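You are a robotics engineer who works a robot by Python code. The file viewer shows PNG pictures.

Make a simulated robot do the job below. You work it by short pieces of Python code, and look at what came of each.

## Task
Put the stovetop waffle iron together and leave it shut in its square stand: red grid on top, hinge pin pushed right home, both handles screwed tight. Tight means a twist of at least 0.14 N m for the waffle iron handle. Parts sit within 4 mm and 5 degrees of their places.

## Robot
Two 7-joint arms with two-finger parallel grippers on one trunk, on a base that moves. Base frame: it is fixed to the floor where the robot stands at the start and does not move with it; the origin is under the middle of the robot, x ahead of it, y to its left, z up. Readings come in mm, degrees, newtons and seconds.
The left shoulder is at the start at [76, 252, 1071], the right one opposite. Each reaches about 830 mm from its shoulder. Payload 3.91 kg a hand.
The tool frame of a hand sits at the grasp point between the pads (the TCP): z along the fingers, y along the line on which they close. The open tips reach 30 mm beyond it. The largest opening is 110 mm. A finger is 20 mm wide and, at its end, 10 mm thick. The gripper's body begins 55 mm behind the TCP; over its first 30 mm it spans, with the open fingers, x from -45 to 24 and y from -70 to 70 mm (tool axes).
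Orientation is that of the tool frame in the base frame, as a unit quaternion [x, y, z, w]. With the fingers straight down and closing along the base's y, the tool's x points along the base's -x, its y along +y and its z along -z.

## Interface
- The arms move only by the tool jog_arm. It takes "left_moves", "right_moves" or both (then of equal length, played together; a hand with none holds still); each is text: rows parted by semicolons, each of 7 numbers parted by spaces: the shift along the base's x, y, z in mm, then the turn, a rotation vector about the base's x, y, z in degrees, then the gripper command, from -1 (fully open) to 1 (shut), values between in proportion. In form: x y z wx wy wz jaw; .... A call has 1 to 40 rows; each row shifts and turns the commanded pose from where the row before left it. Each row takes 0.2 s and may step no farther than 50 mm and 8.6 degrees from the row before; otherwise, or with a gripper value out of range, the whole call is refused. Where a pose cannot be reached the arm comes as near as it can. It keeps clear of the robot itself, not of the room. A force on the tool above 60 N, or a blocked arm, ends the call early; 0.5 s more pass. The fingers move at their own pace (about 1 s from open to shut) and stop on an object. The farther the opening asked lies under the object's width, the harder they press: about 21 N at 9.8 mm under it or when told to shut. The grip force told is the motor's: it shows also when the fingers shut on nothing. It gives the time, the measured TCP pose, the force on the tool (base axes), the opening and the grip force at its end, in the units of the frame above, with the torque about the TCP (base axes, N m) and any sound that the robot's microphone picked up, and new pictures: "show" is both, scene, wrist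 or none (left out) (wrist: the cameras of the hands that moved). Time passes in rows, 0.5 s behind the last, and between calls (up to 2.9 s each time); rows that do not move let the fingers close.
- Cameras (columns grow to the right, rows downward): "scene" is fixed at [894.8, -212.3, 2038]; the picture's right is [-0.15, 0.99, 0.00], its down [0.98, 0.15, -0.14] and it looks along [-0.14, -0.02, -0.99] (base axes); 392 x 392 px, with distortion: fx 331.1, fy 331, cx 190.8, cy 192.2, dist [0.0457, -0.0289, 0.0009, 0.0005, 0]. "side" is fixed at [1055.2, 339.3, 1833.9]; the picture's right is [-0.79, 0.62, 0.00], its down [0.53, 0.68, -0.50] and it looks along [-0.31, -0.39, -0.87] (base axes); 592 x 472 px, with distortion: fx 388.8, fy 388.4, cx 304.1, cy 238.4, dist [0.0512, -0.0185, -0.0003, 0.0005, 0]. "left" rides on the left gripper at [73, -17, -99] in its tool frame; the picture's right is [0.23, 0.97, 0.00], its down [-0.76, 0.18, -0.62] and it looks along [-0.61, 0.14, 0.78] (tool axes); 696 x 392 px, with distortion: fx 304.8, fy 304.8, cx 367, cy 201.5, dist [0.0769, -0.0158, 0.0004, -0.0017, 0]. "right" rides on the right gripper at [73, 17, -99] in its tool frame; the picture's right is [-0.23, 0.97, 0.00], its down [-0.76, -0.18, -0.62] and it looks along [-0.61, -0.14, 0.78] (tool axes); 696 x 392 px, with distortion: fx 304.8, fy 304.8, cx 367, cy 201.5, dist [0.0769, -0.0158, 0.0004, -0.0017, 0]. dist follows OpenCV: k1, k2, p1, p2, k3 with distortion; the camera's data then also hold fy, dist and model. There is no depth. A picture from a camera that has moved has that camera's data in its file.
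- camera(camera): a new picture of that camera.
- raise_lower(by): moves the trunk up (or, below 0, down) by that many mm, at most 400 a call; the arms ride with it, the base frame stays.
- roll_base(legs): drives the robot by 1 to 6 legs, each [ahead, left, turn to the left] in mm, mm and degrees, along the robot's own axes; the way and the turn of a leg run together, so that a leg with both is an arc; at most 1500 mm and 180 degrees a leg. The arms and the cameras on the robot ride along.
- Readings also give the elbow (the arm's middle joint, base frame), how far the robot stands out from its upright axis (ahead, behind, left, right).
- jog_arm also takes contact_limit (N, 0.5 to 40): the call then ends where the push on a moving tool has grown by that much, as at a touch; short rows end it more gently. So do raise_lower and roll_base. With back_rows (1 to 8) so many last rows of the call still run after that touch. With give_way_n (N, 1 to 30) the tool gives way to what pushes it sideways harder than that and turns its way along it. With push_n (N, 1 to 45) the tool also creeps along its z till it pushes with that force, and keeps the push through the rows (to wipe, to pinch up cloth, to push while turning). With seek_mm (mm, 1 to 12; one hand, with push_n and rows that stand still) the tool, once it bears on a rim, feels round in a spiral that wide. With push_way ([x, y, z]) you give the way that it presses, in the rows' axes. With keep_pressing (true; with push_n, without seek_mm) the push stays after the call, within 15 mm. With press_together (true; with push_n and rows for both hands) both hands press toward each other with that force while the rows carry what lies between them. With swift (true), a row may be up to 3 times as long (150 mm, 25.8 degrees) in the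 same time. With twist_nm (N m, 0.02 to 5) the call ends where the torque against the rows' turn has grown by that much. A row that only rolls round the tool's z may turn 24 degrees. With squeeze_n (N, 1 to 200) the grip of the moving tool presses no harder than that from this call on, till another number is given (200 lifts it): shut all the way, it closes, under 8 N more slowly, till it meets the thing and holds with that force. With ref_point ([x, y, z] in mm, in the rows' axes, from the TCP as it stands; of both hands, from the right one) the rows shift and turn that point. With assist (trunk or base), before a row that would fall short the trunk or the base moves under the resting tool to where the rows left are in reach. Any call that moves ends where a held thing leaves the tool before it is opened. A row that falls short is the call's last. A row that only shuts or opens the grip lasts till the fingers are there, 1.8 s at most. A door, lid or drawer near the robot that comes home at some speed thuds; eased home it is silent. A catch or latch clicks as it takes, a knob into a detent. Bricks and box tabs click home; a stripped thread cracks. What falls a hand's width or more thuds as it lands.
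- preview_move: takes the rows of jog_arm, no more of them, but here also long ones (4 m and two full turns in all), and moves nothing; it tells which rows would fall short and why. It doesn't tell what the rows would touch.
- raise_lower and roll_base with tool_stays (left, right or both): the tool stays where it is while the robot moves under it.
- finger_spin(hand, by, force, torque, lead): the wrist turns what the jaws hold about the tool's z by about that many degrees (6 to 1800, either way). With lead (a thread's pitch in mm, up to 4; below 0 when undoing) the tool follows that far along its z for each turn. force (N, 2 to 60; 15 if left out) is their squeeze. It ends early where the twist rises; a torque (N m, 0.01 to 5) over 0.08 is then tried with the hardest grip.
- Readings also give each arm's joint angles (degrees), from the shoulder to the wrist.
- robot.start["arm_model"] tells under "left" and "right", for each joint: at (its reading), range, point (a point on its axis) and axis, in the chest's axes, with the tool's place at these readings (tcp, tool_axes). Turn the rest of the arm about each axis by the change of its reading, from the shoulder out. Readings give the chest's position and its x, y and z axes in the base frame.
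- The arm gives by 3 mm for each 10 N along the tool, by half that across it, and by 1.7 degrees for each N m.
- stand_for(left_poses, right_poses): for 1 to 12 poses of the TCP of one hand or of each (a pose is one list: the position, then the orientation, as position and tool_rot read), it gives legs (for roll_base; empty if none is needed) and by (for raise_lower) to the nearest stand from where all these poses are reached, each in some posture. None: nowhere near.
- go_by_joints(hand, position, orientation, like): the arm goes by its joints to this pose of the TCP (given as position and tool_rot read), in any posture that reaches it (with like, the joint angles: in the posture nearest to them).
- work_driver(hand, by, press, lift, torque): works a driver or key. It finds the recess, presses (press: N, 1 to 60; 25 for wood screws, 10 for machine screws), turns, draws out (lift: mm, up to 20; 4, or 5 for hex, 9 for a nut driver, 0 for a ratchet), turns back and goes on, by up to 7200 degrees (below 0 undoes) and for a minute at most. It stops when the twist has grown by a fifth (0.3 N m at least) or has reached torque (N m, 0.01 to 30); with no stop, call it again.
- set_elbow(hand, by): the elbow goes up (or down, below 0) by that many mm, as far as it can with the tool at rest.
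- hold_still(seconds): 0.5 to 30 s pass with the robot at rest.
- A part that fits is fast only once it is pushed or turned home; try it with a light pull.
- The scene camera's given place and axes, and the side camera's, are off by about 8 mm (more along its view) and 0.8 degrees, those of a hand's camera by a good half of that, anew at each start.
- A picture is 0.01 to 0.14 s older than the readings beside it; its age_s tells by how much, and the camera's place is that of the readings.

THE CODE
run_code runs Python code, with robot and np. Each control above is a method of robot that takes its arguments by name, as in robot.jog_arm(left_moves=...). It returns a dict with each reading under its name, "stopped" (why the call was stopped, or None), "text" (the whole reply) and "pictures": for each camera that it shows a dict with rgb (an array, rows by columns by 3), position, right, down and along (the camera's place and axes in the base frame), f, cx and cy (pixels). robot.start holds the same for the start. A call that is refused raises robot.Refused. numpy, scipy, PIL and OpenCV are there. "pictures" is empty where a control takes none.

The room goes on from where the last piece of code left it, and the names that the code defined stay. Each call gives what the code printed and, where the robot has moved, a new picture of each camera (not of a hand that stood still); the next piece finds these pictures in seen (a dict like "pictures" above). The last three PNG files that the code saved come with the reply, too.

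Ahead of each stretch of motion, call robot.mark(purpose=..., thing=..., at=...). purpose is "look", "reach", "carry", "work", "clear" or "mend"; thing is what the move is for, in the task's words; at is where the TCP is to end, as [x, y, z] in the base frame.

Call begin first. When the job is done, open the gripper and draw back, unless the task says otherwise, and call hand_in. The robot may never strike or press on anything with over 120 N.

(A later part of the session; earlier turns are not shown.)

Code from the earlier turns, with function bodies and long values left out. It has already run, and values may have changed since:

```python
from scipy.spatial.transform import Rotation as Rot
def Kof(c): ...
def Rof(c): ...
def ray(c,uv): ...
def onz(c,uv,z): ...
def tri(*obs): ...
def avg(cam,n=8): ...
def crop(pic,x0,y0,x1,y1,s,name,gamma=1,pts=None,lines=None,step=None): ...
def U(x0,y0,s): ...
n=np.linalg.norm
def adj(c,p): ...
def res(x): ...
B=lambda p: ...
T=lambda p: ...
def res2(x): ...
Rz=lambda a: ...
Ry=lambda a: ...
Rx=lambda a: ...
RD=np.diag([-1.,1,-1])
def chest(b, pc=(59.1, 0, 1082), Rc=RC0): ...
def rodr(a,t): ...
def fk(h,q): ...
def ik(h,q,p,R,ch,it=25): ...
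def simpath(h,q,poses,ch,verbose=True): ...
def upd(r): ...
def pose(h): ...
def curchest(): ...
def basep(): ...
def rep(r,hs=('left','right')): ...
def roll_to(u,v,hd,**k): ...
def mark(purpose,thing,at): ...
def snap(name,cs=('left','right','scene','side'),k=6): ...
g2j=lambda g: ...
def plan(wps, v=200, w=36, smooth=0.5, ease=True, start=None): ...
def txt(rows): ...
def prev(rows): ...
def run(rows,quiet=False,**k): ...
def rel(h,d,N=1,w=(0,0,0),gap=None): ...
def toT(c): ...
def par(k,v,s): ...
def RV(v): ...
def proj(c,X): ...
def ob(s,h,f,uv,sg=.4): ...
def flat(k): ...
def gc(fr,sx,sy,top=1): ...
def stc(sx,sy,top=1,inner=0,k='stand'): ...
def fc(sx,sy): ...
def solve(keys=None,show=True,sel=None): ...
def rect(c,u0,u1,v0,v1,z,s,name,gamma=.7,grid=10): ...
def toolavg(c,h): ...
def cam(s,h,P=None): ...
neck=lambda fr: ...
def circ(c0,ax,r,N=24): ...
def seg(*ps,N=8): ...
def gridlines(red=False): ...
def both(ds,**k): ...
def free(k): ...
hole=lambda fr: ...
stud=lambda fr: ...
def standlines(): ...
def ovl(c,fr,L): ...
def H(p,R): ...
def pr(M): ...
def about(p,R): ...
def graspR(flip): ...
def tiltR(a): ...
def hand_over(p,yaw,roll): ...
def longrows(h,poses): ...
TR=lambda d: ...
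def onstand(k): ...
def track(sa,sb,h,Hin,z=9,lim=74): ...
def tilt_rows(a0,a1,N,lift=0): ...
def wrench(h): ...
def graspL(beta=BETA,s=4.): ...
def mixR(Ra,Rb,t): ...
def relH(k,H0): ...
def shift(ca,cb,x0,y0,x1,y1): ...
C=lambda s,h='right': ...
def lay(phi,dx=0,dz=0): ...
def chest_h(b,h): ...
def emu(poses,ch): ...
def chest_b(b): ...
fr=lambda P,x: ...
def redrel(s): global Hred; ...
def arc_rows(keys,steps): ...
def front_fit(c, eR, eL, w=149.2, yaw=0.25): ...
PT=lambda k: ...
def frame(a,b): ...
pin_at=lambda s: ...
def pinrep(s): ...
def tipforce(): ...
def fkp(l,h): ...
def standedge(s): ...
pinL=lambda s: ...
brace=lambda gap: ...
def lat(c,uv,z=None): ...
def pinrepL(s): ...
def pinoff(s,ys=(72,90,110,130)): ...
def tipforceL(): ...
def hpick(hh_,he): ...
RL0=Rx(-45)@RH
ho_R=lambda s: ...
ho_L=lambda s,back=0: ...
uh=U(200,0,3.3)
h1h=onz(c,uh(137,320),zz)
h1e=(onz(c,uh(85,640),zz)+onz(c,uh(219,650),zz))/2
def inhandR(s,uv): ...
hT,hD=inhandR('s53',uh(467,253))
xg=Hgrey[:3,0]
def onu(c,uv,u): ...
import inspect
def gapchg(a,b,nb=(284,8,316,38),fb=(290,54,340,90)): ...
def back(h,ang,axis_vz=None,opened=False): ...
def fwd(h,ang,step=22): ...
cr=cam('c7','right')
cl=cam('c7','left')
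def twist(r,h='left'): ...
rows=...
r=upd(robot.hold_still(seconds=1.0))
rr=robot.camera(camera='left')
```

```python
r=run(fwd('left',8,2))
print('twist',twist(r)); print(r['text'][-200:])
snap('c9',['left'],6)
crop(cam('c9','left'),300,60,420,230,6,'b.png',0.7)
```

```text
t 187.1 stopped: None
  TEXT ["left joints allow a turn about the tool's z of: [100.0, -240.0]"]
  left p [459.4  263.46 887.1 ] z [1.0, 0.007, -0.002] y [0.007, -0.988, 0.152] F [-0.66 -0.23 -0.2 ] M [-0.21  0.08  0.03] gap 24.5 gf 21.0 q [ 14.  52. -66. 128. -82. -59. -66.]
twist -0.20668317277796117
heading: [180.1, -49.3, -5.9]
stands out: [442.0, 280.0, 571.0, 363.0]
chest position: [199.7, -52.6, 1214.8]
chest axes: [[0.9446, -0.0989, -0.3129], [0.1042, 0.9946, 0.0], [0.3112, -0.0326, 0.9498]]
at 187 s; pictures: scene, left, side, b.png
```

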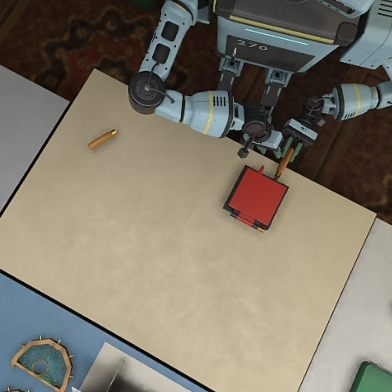

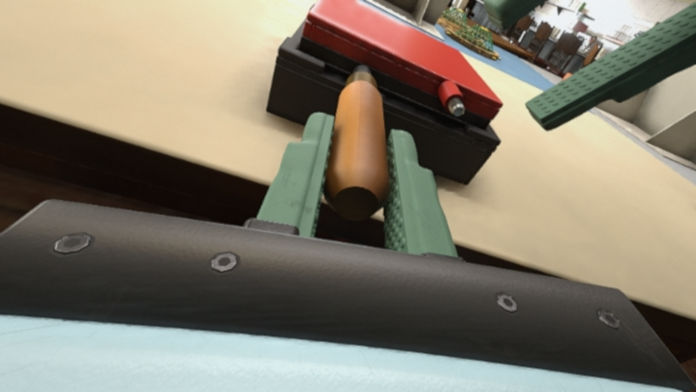

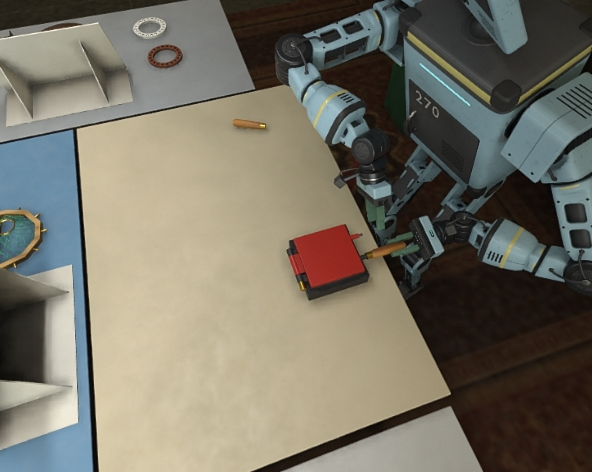

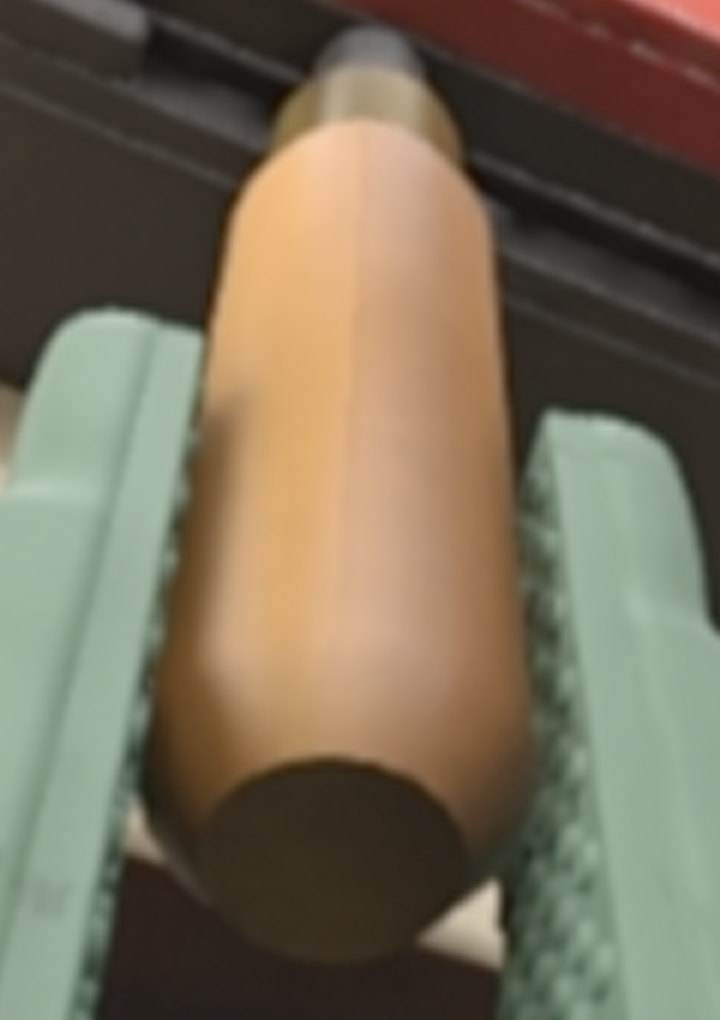

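```python
print(hpick(h1h,h1e))
snap('c10',['left','right','scene','side'],6)
cr=cam('c10','right'); cl=cam('c10','left')
studR=np.array([546.0,203.8,900.4])
print(proj(cr,studR),proj(cl,studR))
crop(cr,350,0,430,80,10,'a.png')
crop(cl,420,65,500,135,10,'b.png',0.8)
print(hT,hD)
```

```text
(array([ 718.98, -350.34,  872.5 ]), array([[-0.88,  0.47,  0.  ],
       [ 0.47,  0.88,  0.  ],
       [ 0.  ,  0.  , -1.  ]]))
[[393.52  62.75]] [[457.92 112.47]]
[44.69 -0.13 20.8 ] [ 1. -0. -0.]
at 187 s; pictures: a.png, b.png
```

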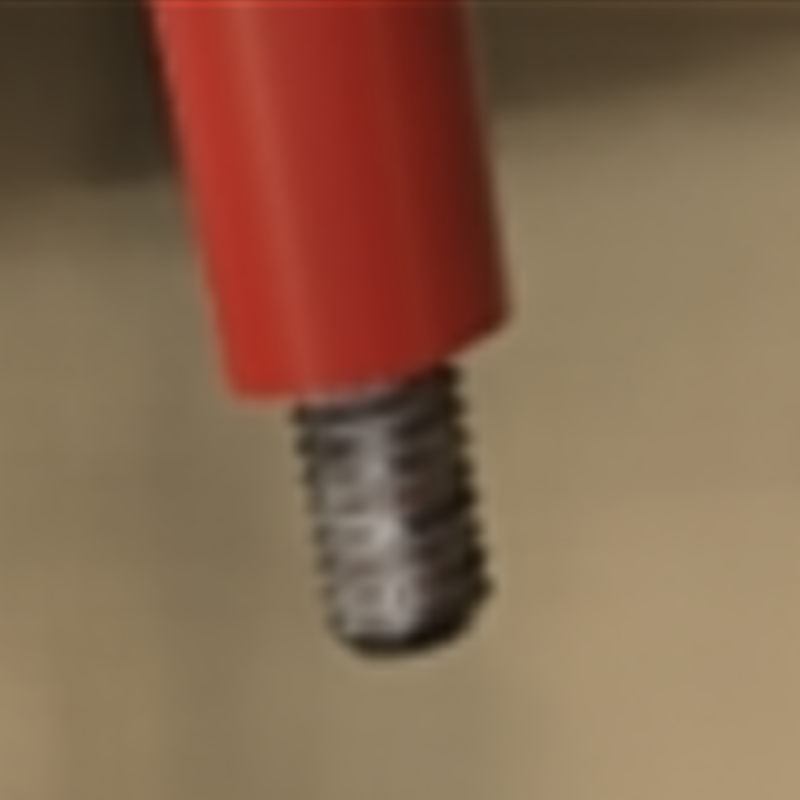

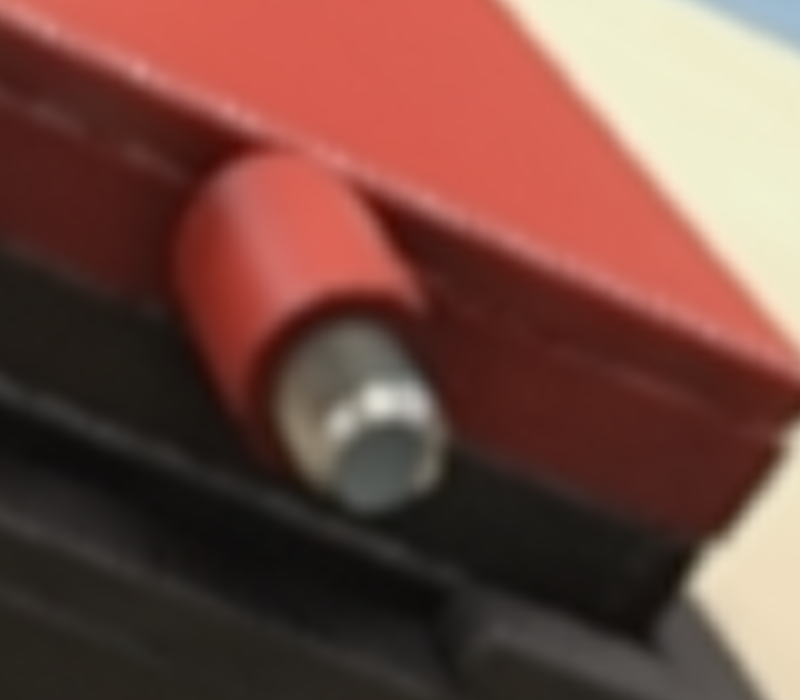

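```python
o=tri((cr,U(350,0,10)(410,632)),(cl,U(420,65,10)(381,468))) if True else None
print(o)
```

```text
(array([545.94, 204.4 , 901.02]), [0.4, 0.4])
at 187 s; pictures: none, as the robot has not moved
```

```python
studR=o[0]
pl,Rl=pose('left'); pr_,Rr=pose('right')
pg,Rg=hpick(h1h,h1e); pg[2]=873
wl=[(np.array([402,pl[1],pl[2]]),Rx(-75)@Rl,44),(np.array([392,235,894.]),Rx(-150)@Rl,44),(np.array([390,studR[1]-0.5,studR[2]-0.2]),RL0,44)]
wr=[(np.array([600,-20,985.]),Rx(12)@Rz(-100)@RD,48),(pg+[0,0,50],Rg,50)]
rows=plan({'left':wl,'right':wr},v=200,w=40)
print({h:len(x) for h,x in rows.items()})
for h in rows:
    a=np.array(rows[h]); print(h,np.round(np.c_[pose(h)[0]+np.cumsum(a[:,:3],0),n(a[:,3:6],axis=1),a[:,6]],1))
print(prev(rows))
```

```text
Traceback (most recent call last):
  File "code101", line 6, in <module>
    rows=plan({'left':wl,'right':wr},v=200,w=40)
  File "code12", line 14, in plan
    dt=[max(1e-2,max(max(n(D[h][0][i+1]-D[h][0][i])/vs[i],np.degrees(Rot.from_matrix(D[h][1][i+1]@D[h][1][i].T).magnitude())/w) for h in hs)) for i in range(K)]
                 ~~~^^^^^^^^^^^^^^^^^^^^^^^^^^^^^^^^^^^^^^^^^^^^^^^^^^^^^^^^^^^^^^^^^^^^^^^^^^^^^^^^^^^^^^^^^^^^^^^^^^^^^^^^^^^^^^^^^^^^^^^^
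  File "code12", line 14, in <genexpr>
    dt=[max(1e-2,max(max(n(D[h][0][i+1]-D[h][0][i])/vs[i],np.degrees(Rot.from_matrix(D[h][1][i+1]@D[h][1][i].T).magnitude())/w) for h in hs)) for i in range(K)]
                           ~~~~~~~^^^^^
IndexError: index 3 is out of bounds for axis 0 with size 3
at 187 s; pictures: none, as the robot has not moved
```

```python
def join(*ds):
    out={}
    for d in ds: out.update({h:list(x) for h,x in d.items()})
    N=max(len(x) for x in out.values())
    for h,x in out.items():
        while len(x)<N:
            z=np.zeros(7); z[6]=x[-1][6]; x.append(z)
    return out
rows=join(plan({'left':wl},v=200,w=40),plan({'right':wr},v=200,w=36))
print({h:len(x) for h,x in rows.items()})
for h in rows:
    a=np.array(rows[h]); print(h); print(np.round(np.c_[pose(h)[0]+np.cumsum(a[:,:3],0),n(a[:,3:6],axis=1),a[:,6]],1))
print(prev(rows))
```

```text
{'left': 30, 'right': 30}
left
[[457.3 263.5 887.1   2.7   1. ]
 [452.9 263.5 887.1   5.8   0.9]
 [447.  263.5 887.1   7.7   0.8]
 [441.1 263.5 887.1   7.7   0.7]
 [435.2 263.5 887.1   7.7   0.7]
 [429.3 263.5 887.1   7.7   0.6]
 [423.3 263.5 887.1   7.7   0.5]
 [417.4 263.5 887.1   7.7   0.4]
 [411.5 263.5 887.1   7.7   0.3]
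 [405.8 263.4 887.1   7.7   0.3]
 [401.9 262.1 887.4   7.7   0.2]
 [400.6 259.4 888.1   7.7   0.2]
 [399.5 256.5 888.8   7.7   0.2]
 [398.5 253.5 889.5   7.7   0.2]
 [397.5 250.6 890.2   7.7   0.2]
 [396.4 247.7 890.9   7.7   0.2]
 [395.4 244.7 891.6   7.7   0.2]
 [394.4 241.8 892.4   7.7   0.2]
 [393.4 238.9 893.1   7.7   0.2]
 [392.4 235.9 893.8   7.7   0.2]
 [391.9 232.5 894.5   7.7   0.2]
 [391.6 228.9 895.3   7.7   0.2]
 [391.4 225.3 896.1   7.7   0.2]
 [391.1 221.7 896.9   7.7   0.2]
 [390.9 218.  897.7   7.7   0.2]
 [390.7 214.4 898.5   7.7   0.2]
 [390.4 210.8 899.3   7.7   0.2]
 [390.2 207.2 900.1   7.7   0.2]
 [390.1 204.8 900.6   5.    0.2]
 [390.  203.9 900.8   1.9   0.2]]
right
[[ 514.5  184.7  963.1    2.5    0.2]
 [ 520.2  171.1  964.5    5.3    0.2]
 [ 527.8  153.   966.5    7.     0.2]
 [ 535.3  134.9  968.4    7.     0.2]
 [ 542.9  116.8  970.4    7.     0.2]
 [ 550.5   98.7  972.3    7.     0.2]
 [ 558.    80.6  974.2    7.     0.2]
 [ 565.6   62.4  976.2    7.     0.2]
 [ 573.1   44.3  978.1    7.     0.1]
 [ 580.7   26.2  980.     7.     0.1]
 [ 588.3    8.1  982.     7.     0.1]
 [ 596.   -10.5  983.6    7.     0.1]
 [ 605.4  -35.   981.9    7.     0.1]
 [ 616.6  -66.2  976.3    7.     0.1]
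 [ 628.1  -98.1  970.3    7.     0.1]
 [ 639.6 -130.1  964.3    7.     0.1]
 [ 651.1 -162.   958.4    7.     0.1]
 [ 662.6 -193.9  952.4    7.     0.1]
 [ 674.1 -225.8  946.4    7.     0.1]
 [ 685.6 -257.8  940.4    7.     0.1]
 [ 697.1 -289.7  934.4    7.     0.1]
 [ 708.6 -321.6  928.4    7.     0.1]
 [ 716.1 -342.4  924.5    4.6    0.1]
 [ 719.  -350.3  923.     1.8    0.1]
 [ 719.  -350.3  923.     0.     0.1]
 [ 719.  -350.3  923.     0.     0.1]
 [ 719.  -350.3  923.     0.     0.1]
 [ 719.  -350.3  923.     0.     0.1]
 [ 719.  -350.3  923.     0.     0.1]
 [ 719.  -350.3  923.     0.     0.1]]
left hand would fall short: row 26, 27, 28, 29 (row 26: the arm would meet the robot's body; short by 4.0 mm and 8.0 degrees; no clear posture reaches the last pose from here; it does with the base -71.0 mm ahead and 71.0 to the left; it does with the tool turned by [-3.0, -10.0, -11.0] degrees about the base axes; with assist the robot looks for a place from which the rows are in reach)
at 187 s; pictures: scene, side
```

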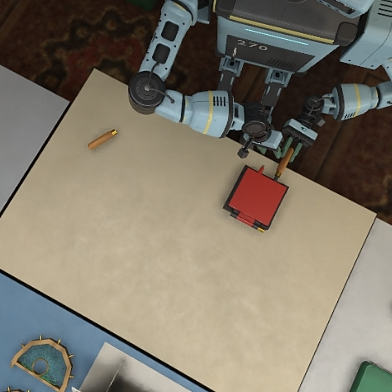

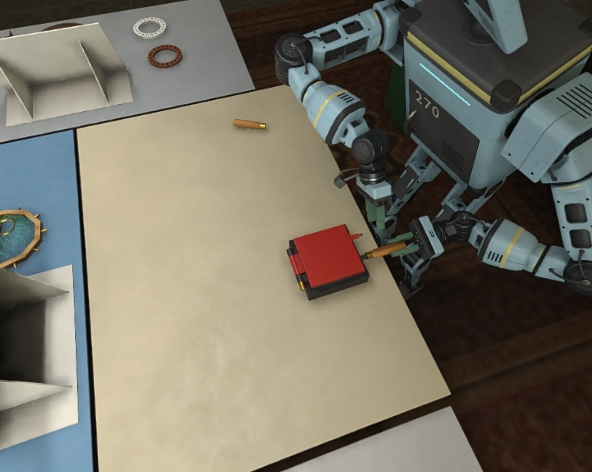

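```python
for uw,vw in [(395,204),(400,204),(405,204),(392,220),(392,230)]:
    wl=[(np.array([405,pl[1],pl[2]]),Rx(-75)@Rl,44),(np.array([uw,(vw+263)/2,894.]),Rx(-150)@Rl,44),(np.array([uw,vw,900.8]),RL0,44)]
    rows=plan({'left':wl},v=200,w=40)
    L=list(rows['left'])
    def row(d,w=(0,0,0),j=0.2): return np.array([*d,*w,j],float)
    L+=[row([0,204-vw,0]) if uw>=400 else row([12,204-vw,0]),row([436-uw-(0 if uw>=400 else 12),0,0]),row([15,0,0]),row([0,0,0],[154,0,0]),row([0,0,0],[154,0,0])]
    print(uw,vw,len(rows['left']),prev({'left':L})[:200])
```

```text
395 204 30 left hand would fall short: row 26, 27, 28, 29, 30, 31 (row 26: the arm would meet the robot's body; short by 4.0 mm and 8.0 degrees; another posture of the arm reaches the last pose; with assist the 
400 204 30 left hand would fall short: row 27, 28, 29, 30, 31 (row 27: the arm would meet the robot's body; short by 4.0 mm and 8.0 degrees; another posture of the arm reaches the last pose; with assist the robo
405 204 30 left hand would fall short: row 28, 29, 30, 31 (row 28: the arm would meet the robot's body; short by 2.0 mm and 5.0 degrees; another posture of the arm reaches the last pose; with assist the robot lo
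392 220 30 left hand would fall short: row 31 (row 31: the arm would meet the robot's body; short by 20.0 mm and 3.0 degrees; another posture of the arm reaches the last pose; with assist the robot looks for a p
392 230 30 left hand would fall short: row 31 (row 31: the arm would meet the robot's body; short by 13.0 mm and 0.0 degrees; another posture of the arm reaches the last pose; with assist the robot looks for a p
at 187 s; pictures: scene, side
```

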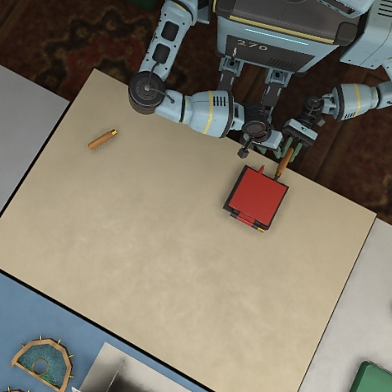

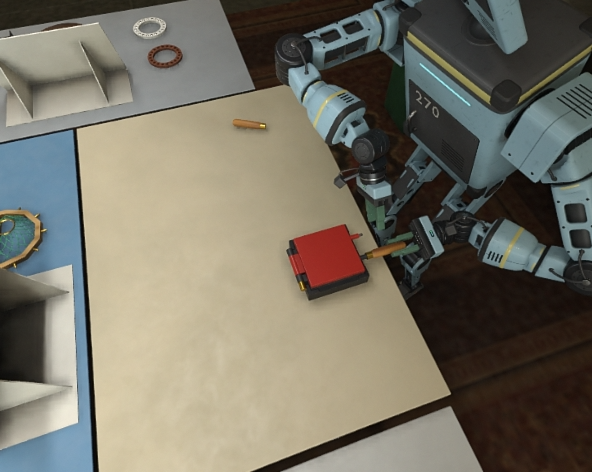

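```python
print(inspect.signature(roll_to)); print([j['range'] for j in robot.start['arm_model']['left']['joints']] if 'joints' in robot.start['arm_model']['left'] else robot.start['arm_model']['left'].keys())
wl=[(np.array([425,pl[1],pl[2]]),Rx(-75)@Rl,42),(np.array([398,pl[1],888.]),Rx(-150)@Rl,44),(np.array([388,pl[1],900.8]),RL0,44)]
wr=[(np.array([600,-10,985.]),Rx(12)@Rz(-100)@RD,48),(pg+[0,60,50],Rg,50)]
rows=join(plan({'left':wl},v=200,w=42),plan({'right':wr},v=200,w=32))
for x in rows['left']: x[6]=min(x[6],g2j(42))
print({h:len(x) for h,x in rows.items()}, max(n(np.array(rows['left'])[:,3:6],axis=1)))
print(prev(rows))
```

```text
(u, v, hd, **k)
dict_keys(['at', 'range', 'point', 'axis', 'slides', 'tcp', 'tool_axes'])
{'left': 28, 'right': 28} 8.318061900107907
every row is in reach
at 187 s; pictures: scene, side
```

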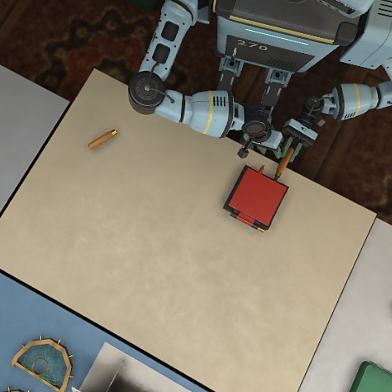

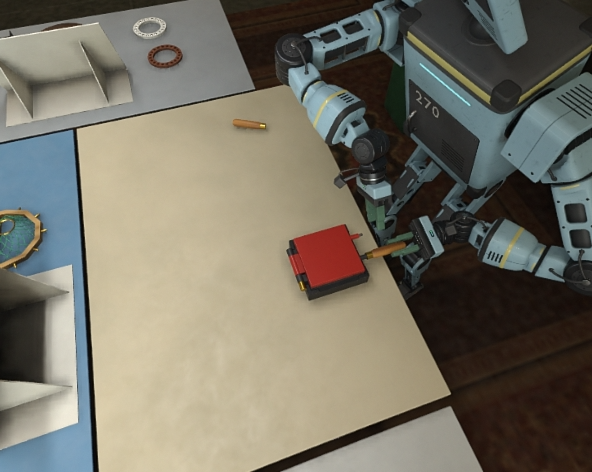

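```python
mark('clear','waffle iron handle',np.array([388,263.5,900.8]))
r=run({'left':rel('left',[0,0,0],1,gap=42)})
assert r['left_finger_gap']>36
mark('reach','second waffle iron handle',pg)
r=run(rows)
print(r['robot x, y, heading'])
assert not r['stopped'] and pose('left')[0][0]<395
hd=np.radians(r['robot x, y, heading'][2]+19.5)
d=np.array([0,-59.5])
leg=[float(d@[np.cos(hd),np.sin(hd)]),float(d@[-np.sin(hd),np.cos(hd)]),0]
print(leg)
r=upd(robot.roll_base(legs=[leg])); rep(r)
print(r['robot x, y, heading'])
snap('d0',['left','right'],6)
cr=cam('d0','right'); print(cr['tool'])
crop(cr,200,0,530,260,3.3,'a.png',pts=proj(cr,np.array([h1h,h1e])))
print(h1h,h1e)
```

```text
t 187.6 stopped: None
  TEXT ["left joints allow a turn about the tool's z of: [100.0, -240.0]"]
  left p [459.4  263.46 887.2 ] z [1.0, 0.005, -0.005] y [0.006, -0.989, 0.145] F [-0.47 -0.17 -0.3 ] M [-0.01  0.01  0.02] gap 42.4 gf 0.1 q [ 15.  52. -66. 128. -81. -59. -67.]
t 193.7 stopped: None
  TEXT ["left joints allow a turn about the tool's z of: [320.0, -20.0]", "right joints allow a turn about the tool's z of: [270.0, -60.0]"]
  left p [386.5  263.53 901.3 ] z [1.0, 0.0, 0.002] y [0.002, 0.713, -0.701] F [0.2  0.92 0.3 ] M [ 0.   -0.01 -0.03] gap 42.4 gf 0.0 q [  4.  58. -67. 134. -93. -64. 152.]
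  right p [ 719.78 -291.77  923.  ] z [0.002, 0.002, -1.0] y [0.47, 0.883, 0.003] F [0.19 0.07 0.8 ] M [-0.01 -0.    0.01] gap 50.7 gf 0.0 q [ 120.   68. -121.  102.  -90.   69. -106.]
[180.1, -49.4, -5.9]
[-13.990955729604105, -57.83167953442351, 0]
t 194.7 stopped: None
  left p [387.   201.01 900.8 ] z [1.0, -0.001, 0.003] y [0.002, 0.715, -0.699] F [0.82 0.08 0.  ] M [-0.01 -0.    0.03] gap 42.4 gf 0.1 q [  4.  58. -67. 133. -93. -64. 152.]
  right p [ 719.87 -354.64  921.7 ] z [0.001, 0.008, -1.0] y [0.47, 0.883, 0.007] F [ 0.   0.  -0.6] M [0.03 0.01 0.  ] gap 50.7 gf 0.0 q [ 120.   68. -121.  102.  -90.   69. -106.]
[157.2, -108.5, -5.9]
(array([ 719.54, -353.38,  921.46]), array([[-0.88,  0.47,  0.  ],
       [ 0.47,  0.88,  0.01],
       [ 0.  ,  0.01, -1.  ]]))
[ 679.35 -329.01  853.8 ] [ 737.62 -360.37  853.8 ]
at 195 s; pictures: scene, right, left, side, a.png
```

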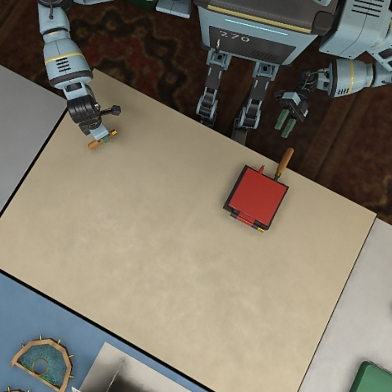

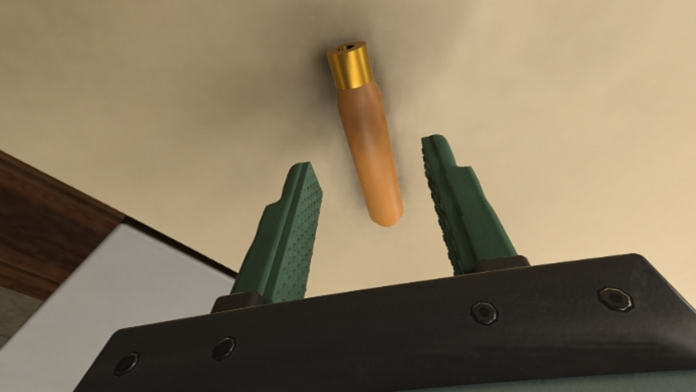

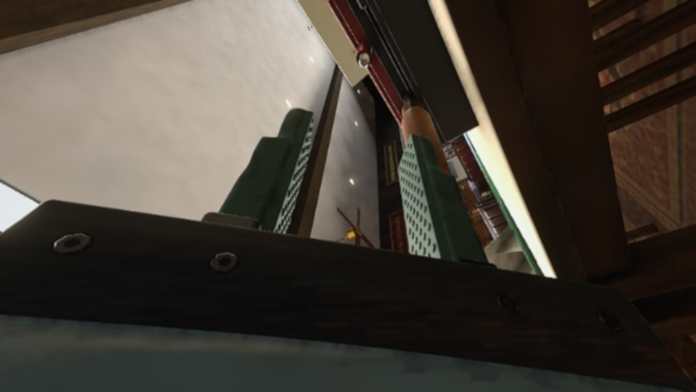

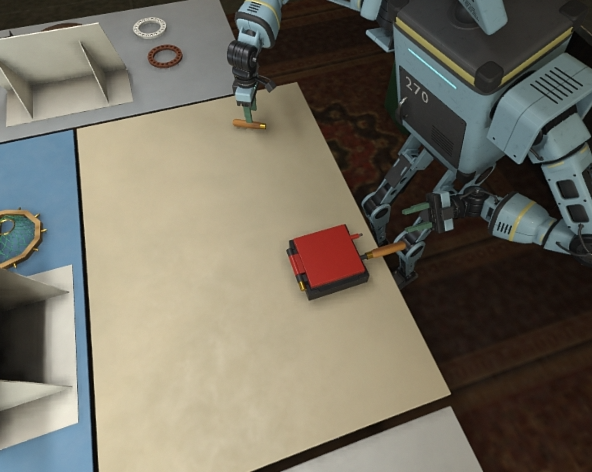

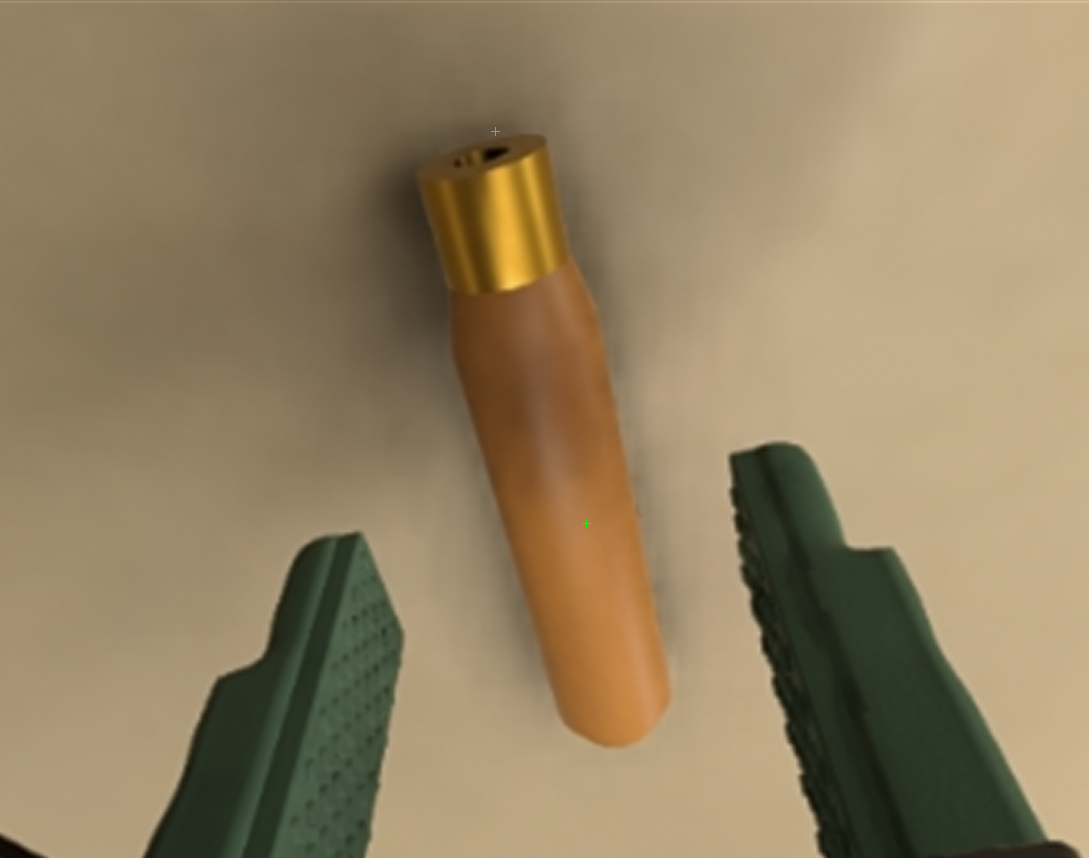

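```python
zz=852.7
hb=onz(cr,uh(483,158),zz)
L1,L2,R1,R2=[onz(cr,uh(*q),zz) for q in [(457,368),(558,708),(598,325),(669,680)]]
print(hb,L1,L2,R1,R2)
he=(L2+R2)/2; hm=(L1+R1)/2
for a,b in [(L1,L2),(R1,R2),(hb,he),(hb,hm)]: print(np.degrees(np.arctan2(*(b-a)[[1,0]])))
dirn=((L2-L1)/n(L2-L1)+(R2-R1)/n(R2-R1))/2; nn=np.cross([0,0,1],dirn)
print([(q-hb)@nn for q in (L1,L2,R1,R2)])
pg,Rg=hpick(hb,hb+dirn*60); pg[2]=873; print(pg,Rg)
```

```text
[ 680.81 -332.85  852.7 ] [ 700.73 -357.9   852.7 ] [ 769.15 -394.56  852.7 ] [ 710.8  -335.53  852.7 ] [ 778.89 -371.94  852.7 ]
-28.181454112086985
-28.131455372879934
-28.39812647643041
-29.0534288260617
[np.float64(-12.683583478321685), np.float64(-12.717453259013311), np.float64(11.78987129266813), np.float64(11.82356180407113)]
[ 720.48 -354.09  873.  ] [[-0.88  0.47  0.  ]
 [ 0.47  0.88  0.  ]
 [ 0.    0.   -1.  ]]
at 195 s; pictures: none, as the robot has not moved
```

```python
pg=pg-nn*0.3
mark('reach','second waffle iron handle',pg)
rows=plan({'right':[(pg,Rg,44)]},v=90,start={'right':cr['tool']})
a=np.array(rows['right']); print(np.round(a,2)); print(prev(rows))
```

```text
[[  0.09  -0.11  -5.65  -0.05   0.01  -0.01   0.1 ]
 [  0.2   -0.24 -12.12  -0.11   0.02  -0.02   0.13]
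 [  0.27  -0.32 -16.15  -0.15   0.03  -0.03   0.17]
 [  0.17  -0.21 -10.5   -0.09   0.02  -0.02   0.19]
 [  0.07  -0.08  -4.04  -0.04   0.01  -0.01   0.2 ]]
every row is in reach
at 195 s; pictures: scene, side
```

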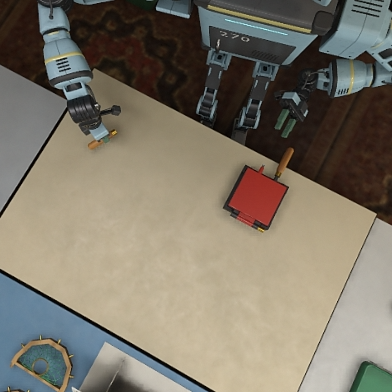

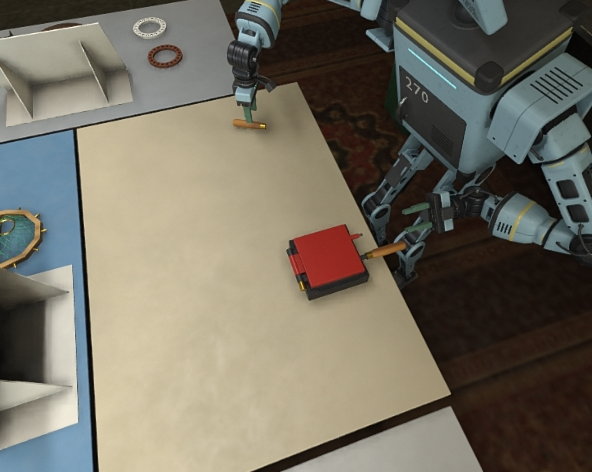

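```python
r=run(rows)
assert not r['stopped'] and abs(T(np.array(r['right_ft_force']))[2])<5
z=np.zeros(7); z[6]=1
r=run({'right':[z]})
snap('d1',['right'],6)
cr=cam('d1','right'); print(cr['tool'])
crop(cr,200,0,530,260,3.3,'a.png')
crop(cam('c0','right'),200,0,530,260,3.3,'b.png')
print(shift(cam('c0','right'),cr,312,62,380,130))
```

```text
t 196.1 stopped: None
  TEXT ["right joints allow a turn about the tool's z of: [270.0, -60.0]"]
  right p [ 721.27 -353.19  873.5 ] z [0.006, -0.0, -1.0] y [0.47, 0.883, 0.002] F [-1.2  0.1 -0.2] M [-0.02 -0.01  0.  ] gap 46.2 gf 0.1 q [ 113.   65. -122.   98.  -92.   63. -105.]
t 196.9 stopped: None
  TEXT ["right joints allow a turn about the tool's z of: [270.0, -60.0]"]
  right p [ 721.3  -352.97  873.6 ] z [0.008, -0.005, -1.0] y [0.47, 0.883, -0.0] F [ 0.14 -0.69  0.  ] M [-0.   -0.02  0.04] gap 24.2 gf 21.0 q [ 113.   65. -122.   98.  -92.   63. -105.]
(array([ 721.02, -352.73,  872.93]), array([[-0.88,  0.47,  0.01],
       [ 0.47,  0.88, -0.  ],
       [-0.01, -0.  , -1.  ]]))
Traceback (most recent call last):
  File "code108", line 9, in <module>
    print(shift(cam('c0','right'),cr,312,62,380,130))
          ~~~~~^^^^^^^^^^^^^^^^^^^^^^^^^^^^^^^^^^^^^
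  File "code33", line 4, in shift
    M=np.eye(2,3,dtype=np.float32);cv2.findTransformECC(a,b,M,cv2.MOTION_TRANSLATION);return M[:,2]
                                   ~~~~~~~~~~~~~~~~~~~~^^^^^^^^^^^^^^^^^^^^^^^^^^^^^^
cv2.error: OpenCV(4.12.0) /io/opencv/modules/video/src/ecc.cpp:589: error: (-7:Iterations do not converge) The algorithm stopped before its convergence. The correlation is going to be minimized. Images may be uncorrelated or non-overlapped in function 'findTransformECC'
at 197 s; pictures: scene, right, side, a.png, b.png
```

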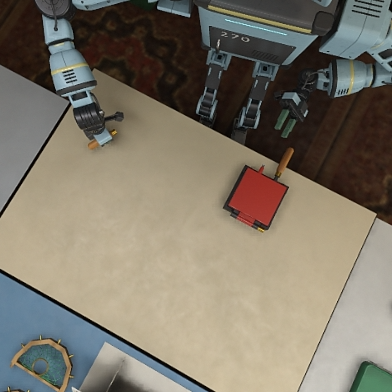

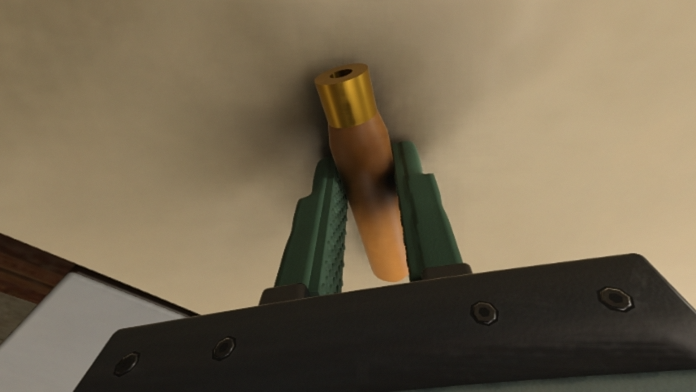

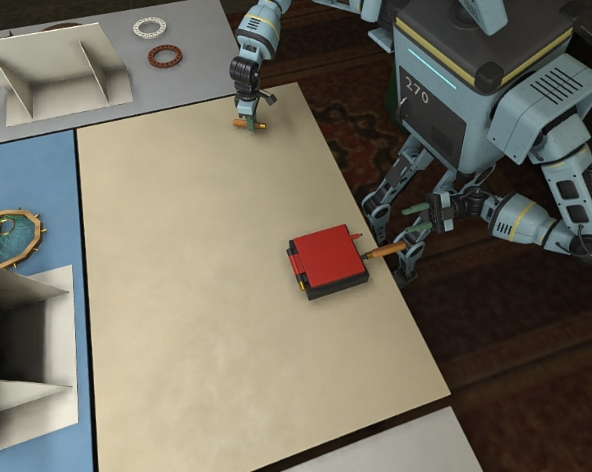

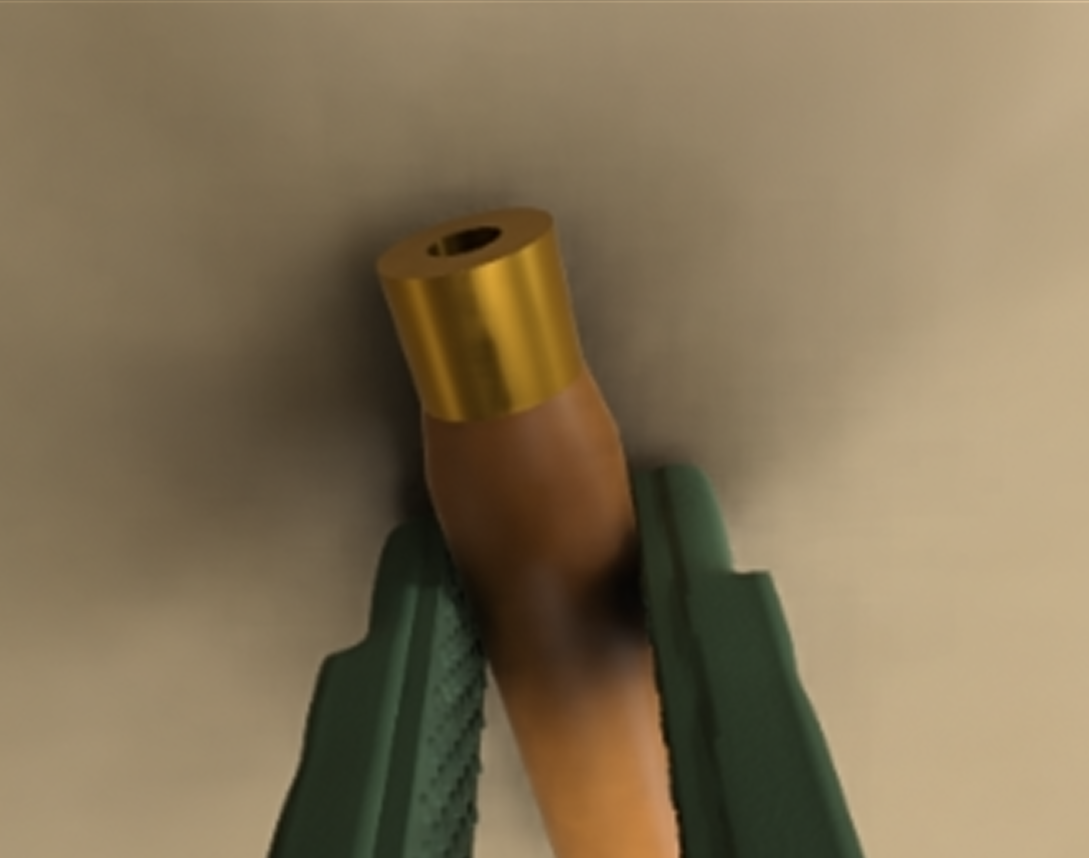

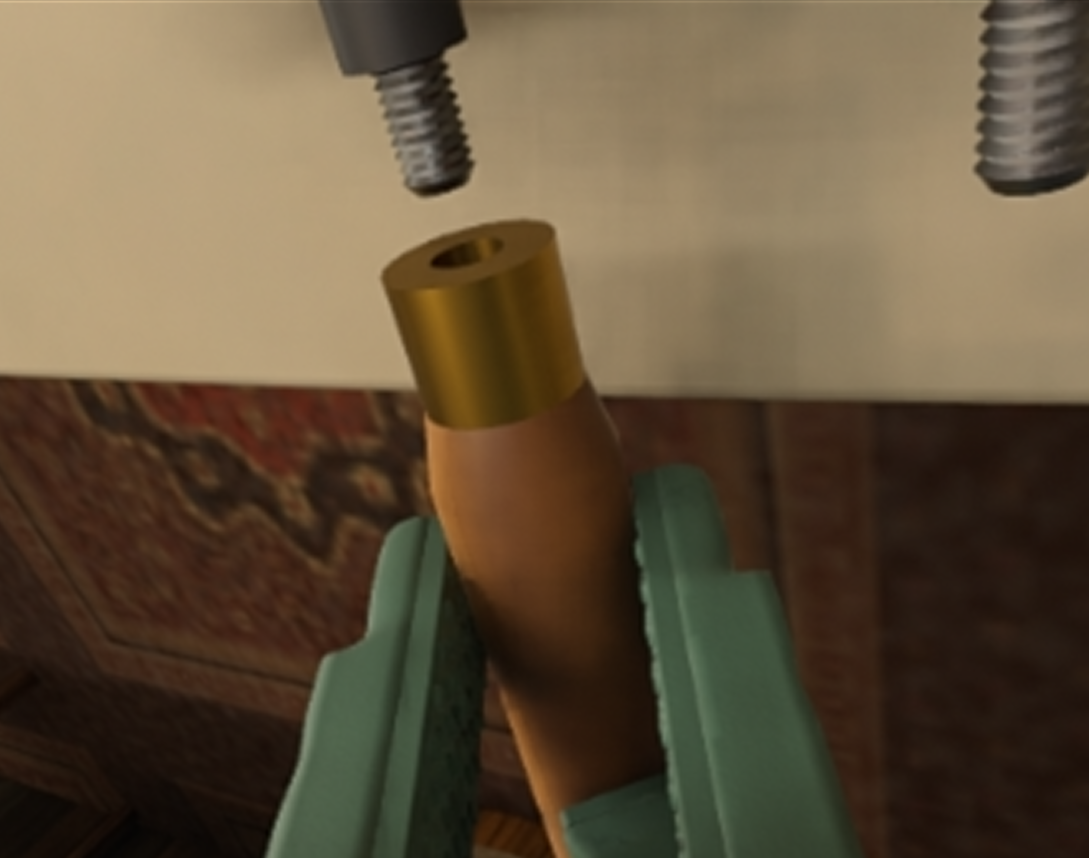

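```python
hT,hD=inhandR('d1',uh(465,242)); print(hT,np.round(hD,4).tolist())
R0=Rx(30)@Rz(180)@RD
dv=R0@hD; rv=np.cross(dv,xg); Rho=Rot.from_rotvec(rv).as_matrix()@R0
print(np.degrees(rv), np.round(xg,4).tolist())
tgR=studR-xg*7-Rho@hT; print(tgR)
p,R=cr['tool']
wr=[(p+[0,0,55],R,0),(np.array([605,-70,980.]),Rx(12)@Rz(-105)@RD,0),(tgR+[0,-55,55],Rho,0),(tgR,Rho,0)]
rows=plan({'right':wr},v=[150,200,200,90],w=38,start={'right':cr['tool']})
a=np.array(rows['right']); print(len(a))
pp=p.copy(); RR=R.copy()
for x in a:
    pp=pp+x[:3]; RR=Rot.from_rotvec(np.radians(x[3:6])).as_matrix()@RR
    print(np.round(pp,1),'bore',np.round(pp+RR@hT,1),'end',np.round(pp+RR@(hT-hD*115.3),1),round(n(x[3:6]),1),x[6])
print(prev(rows))
```

```text
[46.07  0.1  19.89] [1.0, -0.0, -0.0074]
[-0.    0.37  0.44] [1.0, 0.004, 0.0]
[493.06 194.16 918.59]
29
[ 721.  -352.7  883.2] bore [ 680.5 -331.   863. ] end [ 782.3 -385.3  863. ] 0.0 1.0
[ 720.9 -352.3  904.9] bore [ 680.4 -330.6  884.7] end [ 782.1 -384.9  884.7] 0.0 1.0
[ 717.3 -343.6  926.4] bore [ 677.4 -320.6  906.4] end [ 777.5 -377.8  905.8] 1.7 1.0
[ 707.3 -319.4  934. ] bore [ 670.5 -291.2  915. ] end [ 762.4 -360.7  912. ] 7.4 1.0
[ 696.2 -292.4  939. ] bore [ 663.  -259.3  921. ] end [ 745.3 -339.9  915.5] 7.4 1.0
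[ 685.1 -265.3  944. ] bore [ 656.2 -228.   927.1] end [ 727.4 -318.3  919. ] 7.4 1.0
[ 674.  -238.2  949. ] bore [ 649.9 -197.2  933.1] end [ 708.9 -295.7  922.5] 7.4 1.0
[ 662.9 -211.1  954. ] bore [ 644.  -167.1  939.1] end [ 689.8 -272.1  926. ] 7.4 1.0
[ 651.8 -184.1  959. ] bore [ 638.5 -137.7  945.2] end [ 670.3 -247.4  929.6] 7.4 1.0
[ 640.7 -157.   964. ] bore [ 633.3 -109.1  951.1] end [ 650.6 -221.6  933.2] 7.4 1.0
[ 629.6 -129.9  969. ] bore [628.2 -81.2 957. ] end [ 630.7 -194.7  937. ] 7.4 1.0
[ 618.5 -102.9  973.9] bore [623.2 -54.2 962.8] end [ 610.9 -166.7  940.9] 7.4 1.0
[607.4 -76.5 978.3] bore [618.1 -28.6 967.9] end [ 591.4 -138.3  944.3] 7.4 1.0
[596.4 -54.1 979.4] bore [612.5  -7.6 969.7] end [ 571.8 -112.5  944.8] 7.4 1.0
[585.5 -33.6 978.9] bore [606.6  10.9 969.4] end [552.6 -87.8 944.2] 7.4 1.0
[574.6 -13.3 978.3] bore [600.4  28.7 968.8] end [534.  -62.2 943.9] 7.4 1.0
[563.8   7.1 977.6] bore [593.9  46.  967.9] end [516.  -35.7 944.2] 7.4 1.0
[552.9  27.4 977. ] bore [586.9  62.8 966.8] end [498.9  -8.5 944.9] 7.4 1.0
[542.   47.8 976.4] bore [579.5  79.2 965.3] end [482.8  19.4 946.1] 7.4 1.0
[531.1  68.1 975.8] bore [571.5  95.2 963.6] end [467.6  47.8 947.7] 7.4 1.0
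[520.2  88.5 975.1] bore [563.  110.9 961.7] end [453.6  76.6 949.7] 7.4 1.0
[509.3 108.8 974.5] bore [553.8 126.4 959.6] end [440.7 105.6 952. ] 7.4 1.0
[498.9 128.8 973.3] bore [544.5 141.5 956.7] end [429.5 134.3 954.1] 7.4 1.0
[493.5 145.2 966.7] bore [539.4 155.4 949.2] end [424.1 154.9 949.2] 3.7 1.0
[493.1 158.  954.8] bore [538.9 168.2 937.2] end [423.6 167.7 937.2] 0.0 1.0
[493.1 170.5 942.3] bore [538.9 180.7 924.7] end [423.6 180.2 924.7] 0.0 1.0
[493.1 182.9 929.8] bore [538.9 193.1 912.2] end [423.6 192.7 912.2] 0.0 1.0
[493.1 191.  921.7] bore [538.9 201.3 904.1] end [423.6 200.8 904.1] 0.0 1.0
[493.1 194.2 918.6] bore [538.9 204.4 901. ] end [423.6 203.9 901. ] 0.0 1.0
every row is in reach
at 197 s; pictures: scene, side
```

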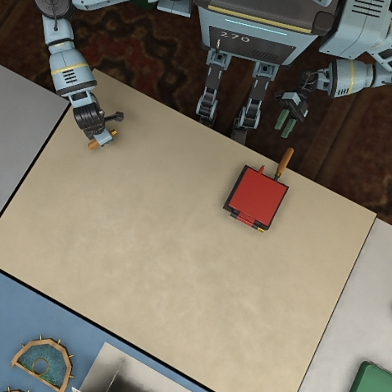

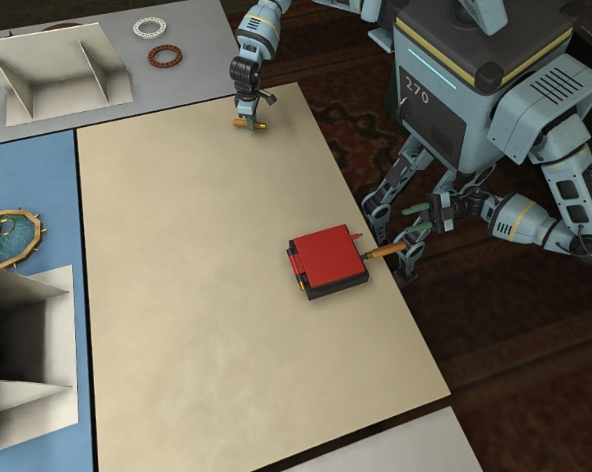

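```python
snap('d2',['left'],8)
cl=cam('d2','left'); print(cl['tool'])
crop(cl,320,20,400,100,10,'a.png',0.6,pts=proj(cl,np.array([studR,studR+xg*12])))
```

```text
(array([386.86, 203.22, 899.82]), array([[ 0.  ,  0.  ,  1.  ],
       [-0.7 ,  0.71, -0.  ],
       [-0.71, -0.7 ,  0.  ]]))
at 197 s; pictures: a.png
```

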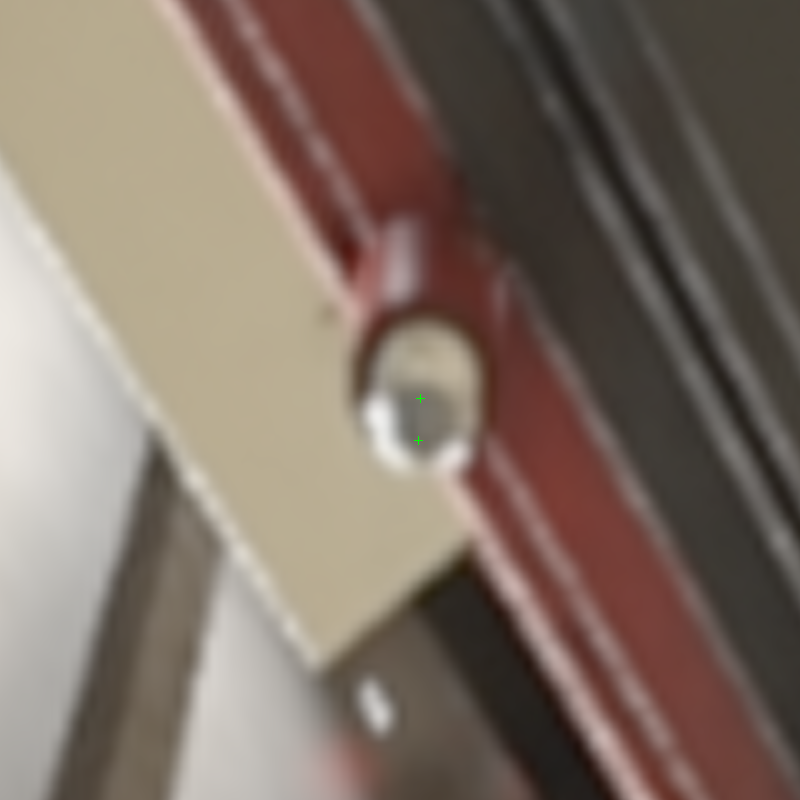

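```python
mark('carry','second waffle iron handle',tgR)
r=run(rows)
snap('d3',['left','right'],8)
cr=cam('d3','right'); cl=cam('d3','left'); print(cr['tool'],cl['tool'])
crop(cr,260,0,440,140,6,'a.png',pts=proj(cr,np.array([studR,studR+xg*12,studR-xg*7])))
crop(cl,260,0,460,240,4,'b.png',0.6)
```

```text
t 203.2 stopped: None
  TEXT ["right joints allow a turn about the tool's z of: [90.0, -140.0]"]
  right p [491.86 193.69 920.3 ] z [-0.005, 0.496, -0.868] y [0.006, -0.868, -0.496] F [-0.88 -0.52  0.2 ] M [-0.01 -0.05 -0.02] gap 24.2 gf 20.7 q [ 102.    0. -106.  101. -116.   50.  123.]
(array([491.97, 193.92, 919.64]), array([[ 1.  ,  0.01, -0.01],
       [ 0.01, -0.87,  0.5 ],
       [-0.  , -0.5 , -0.87]])) (array([386.83, 203.15, 899.69]), array([[ 0.  ,  0.  ,  1.  ],
       [-0.7 ,  0.71, -0.  ],
       [-0.71, -0.7 ,  0.  ]]))
at 203 s; pictures: scene, right, side, a.png, b.png
```

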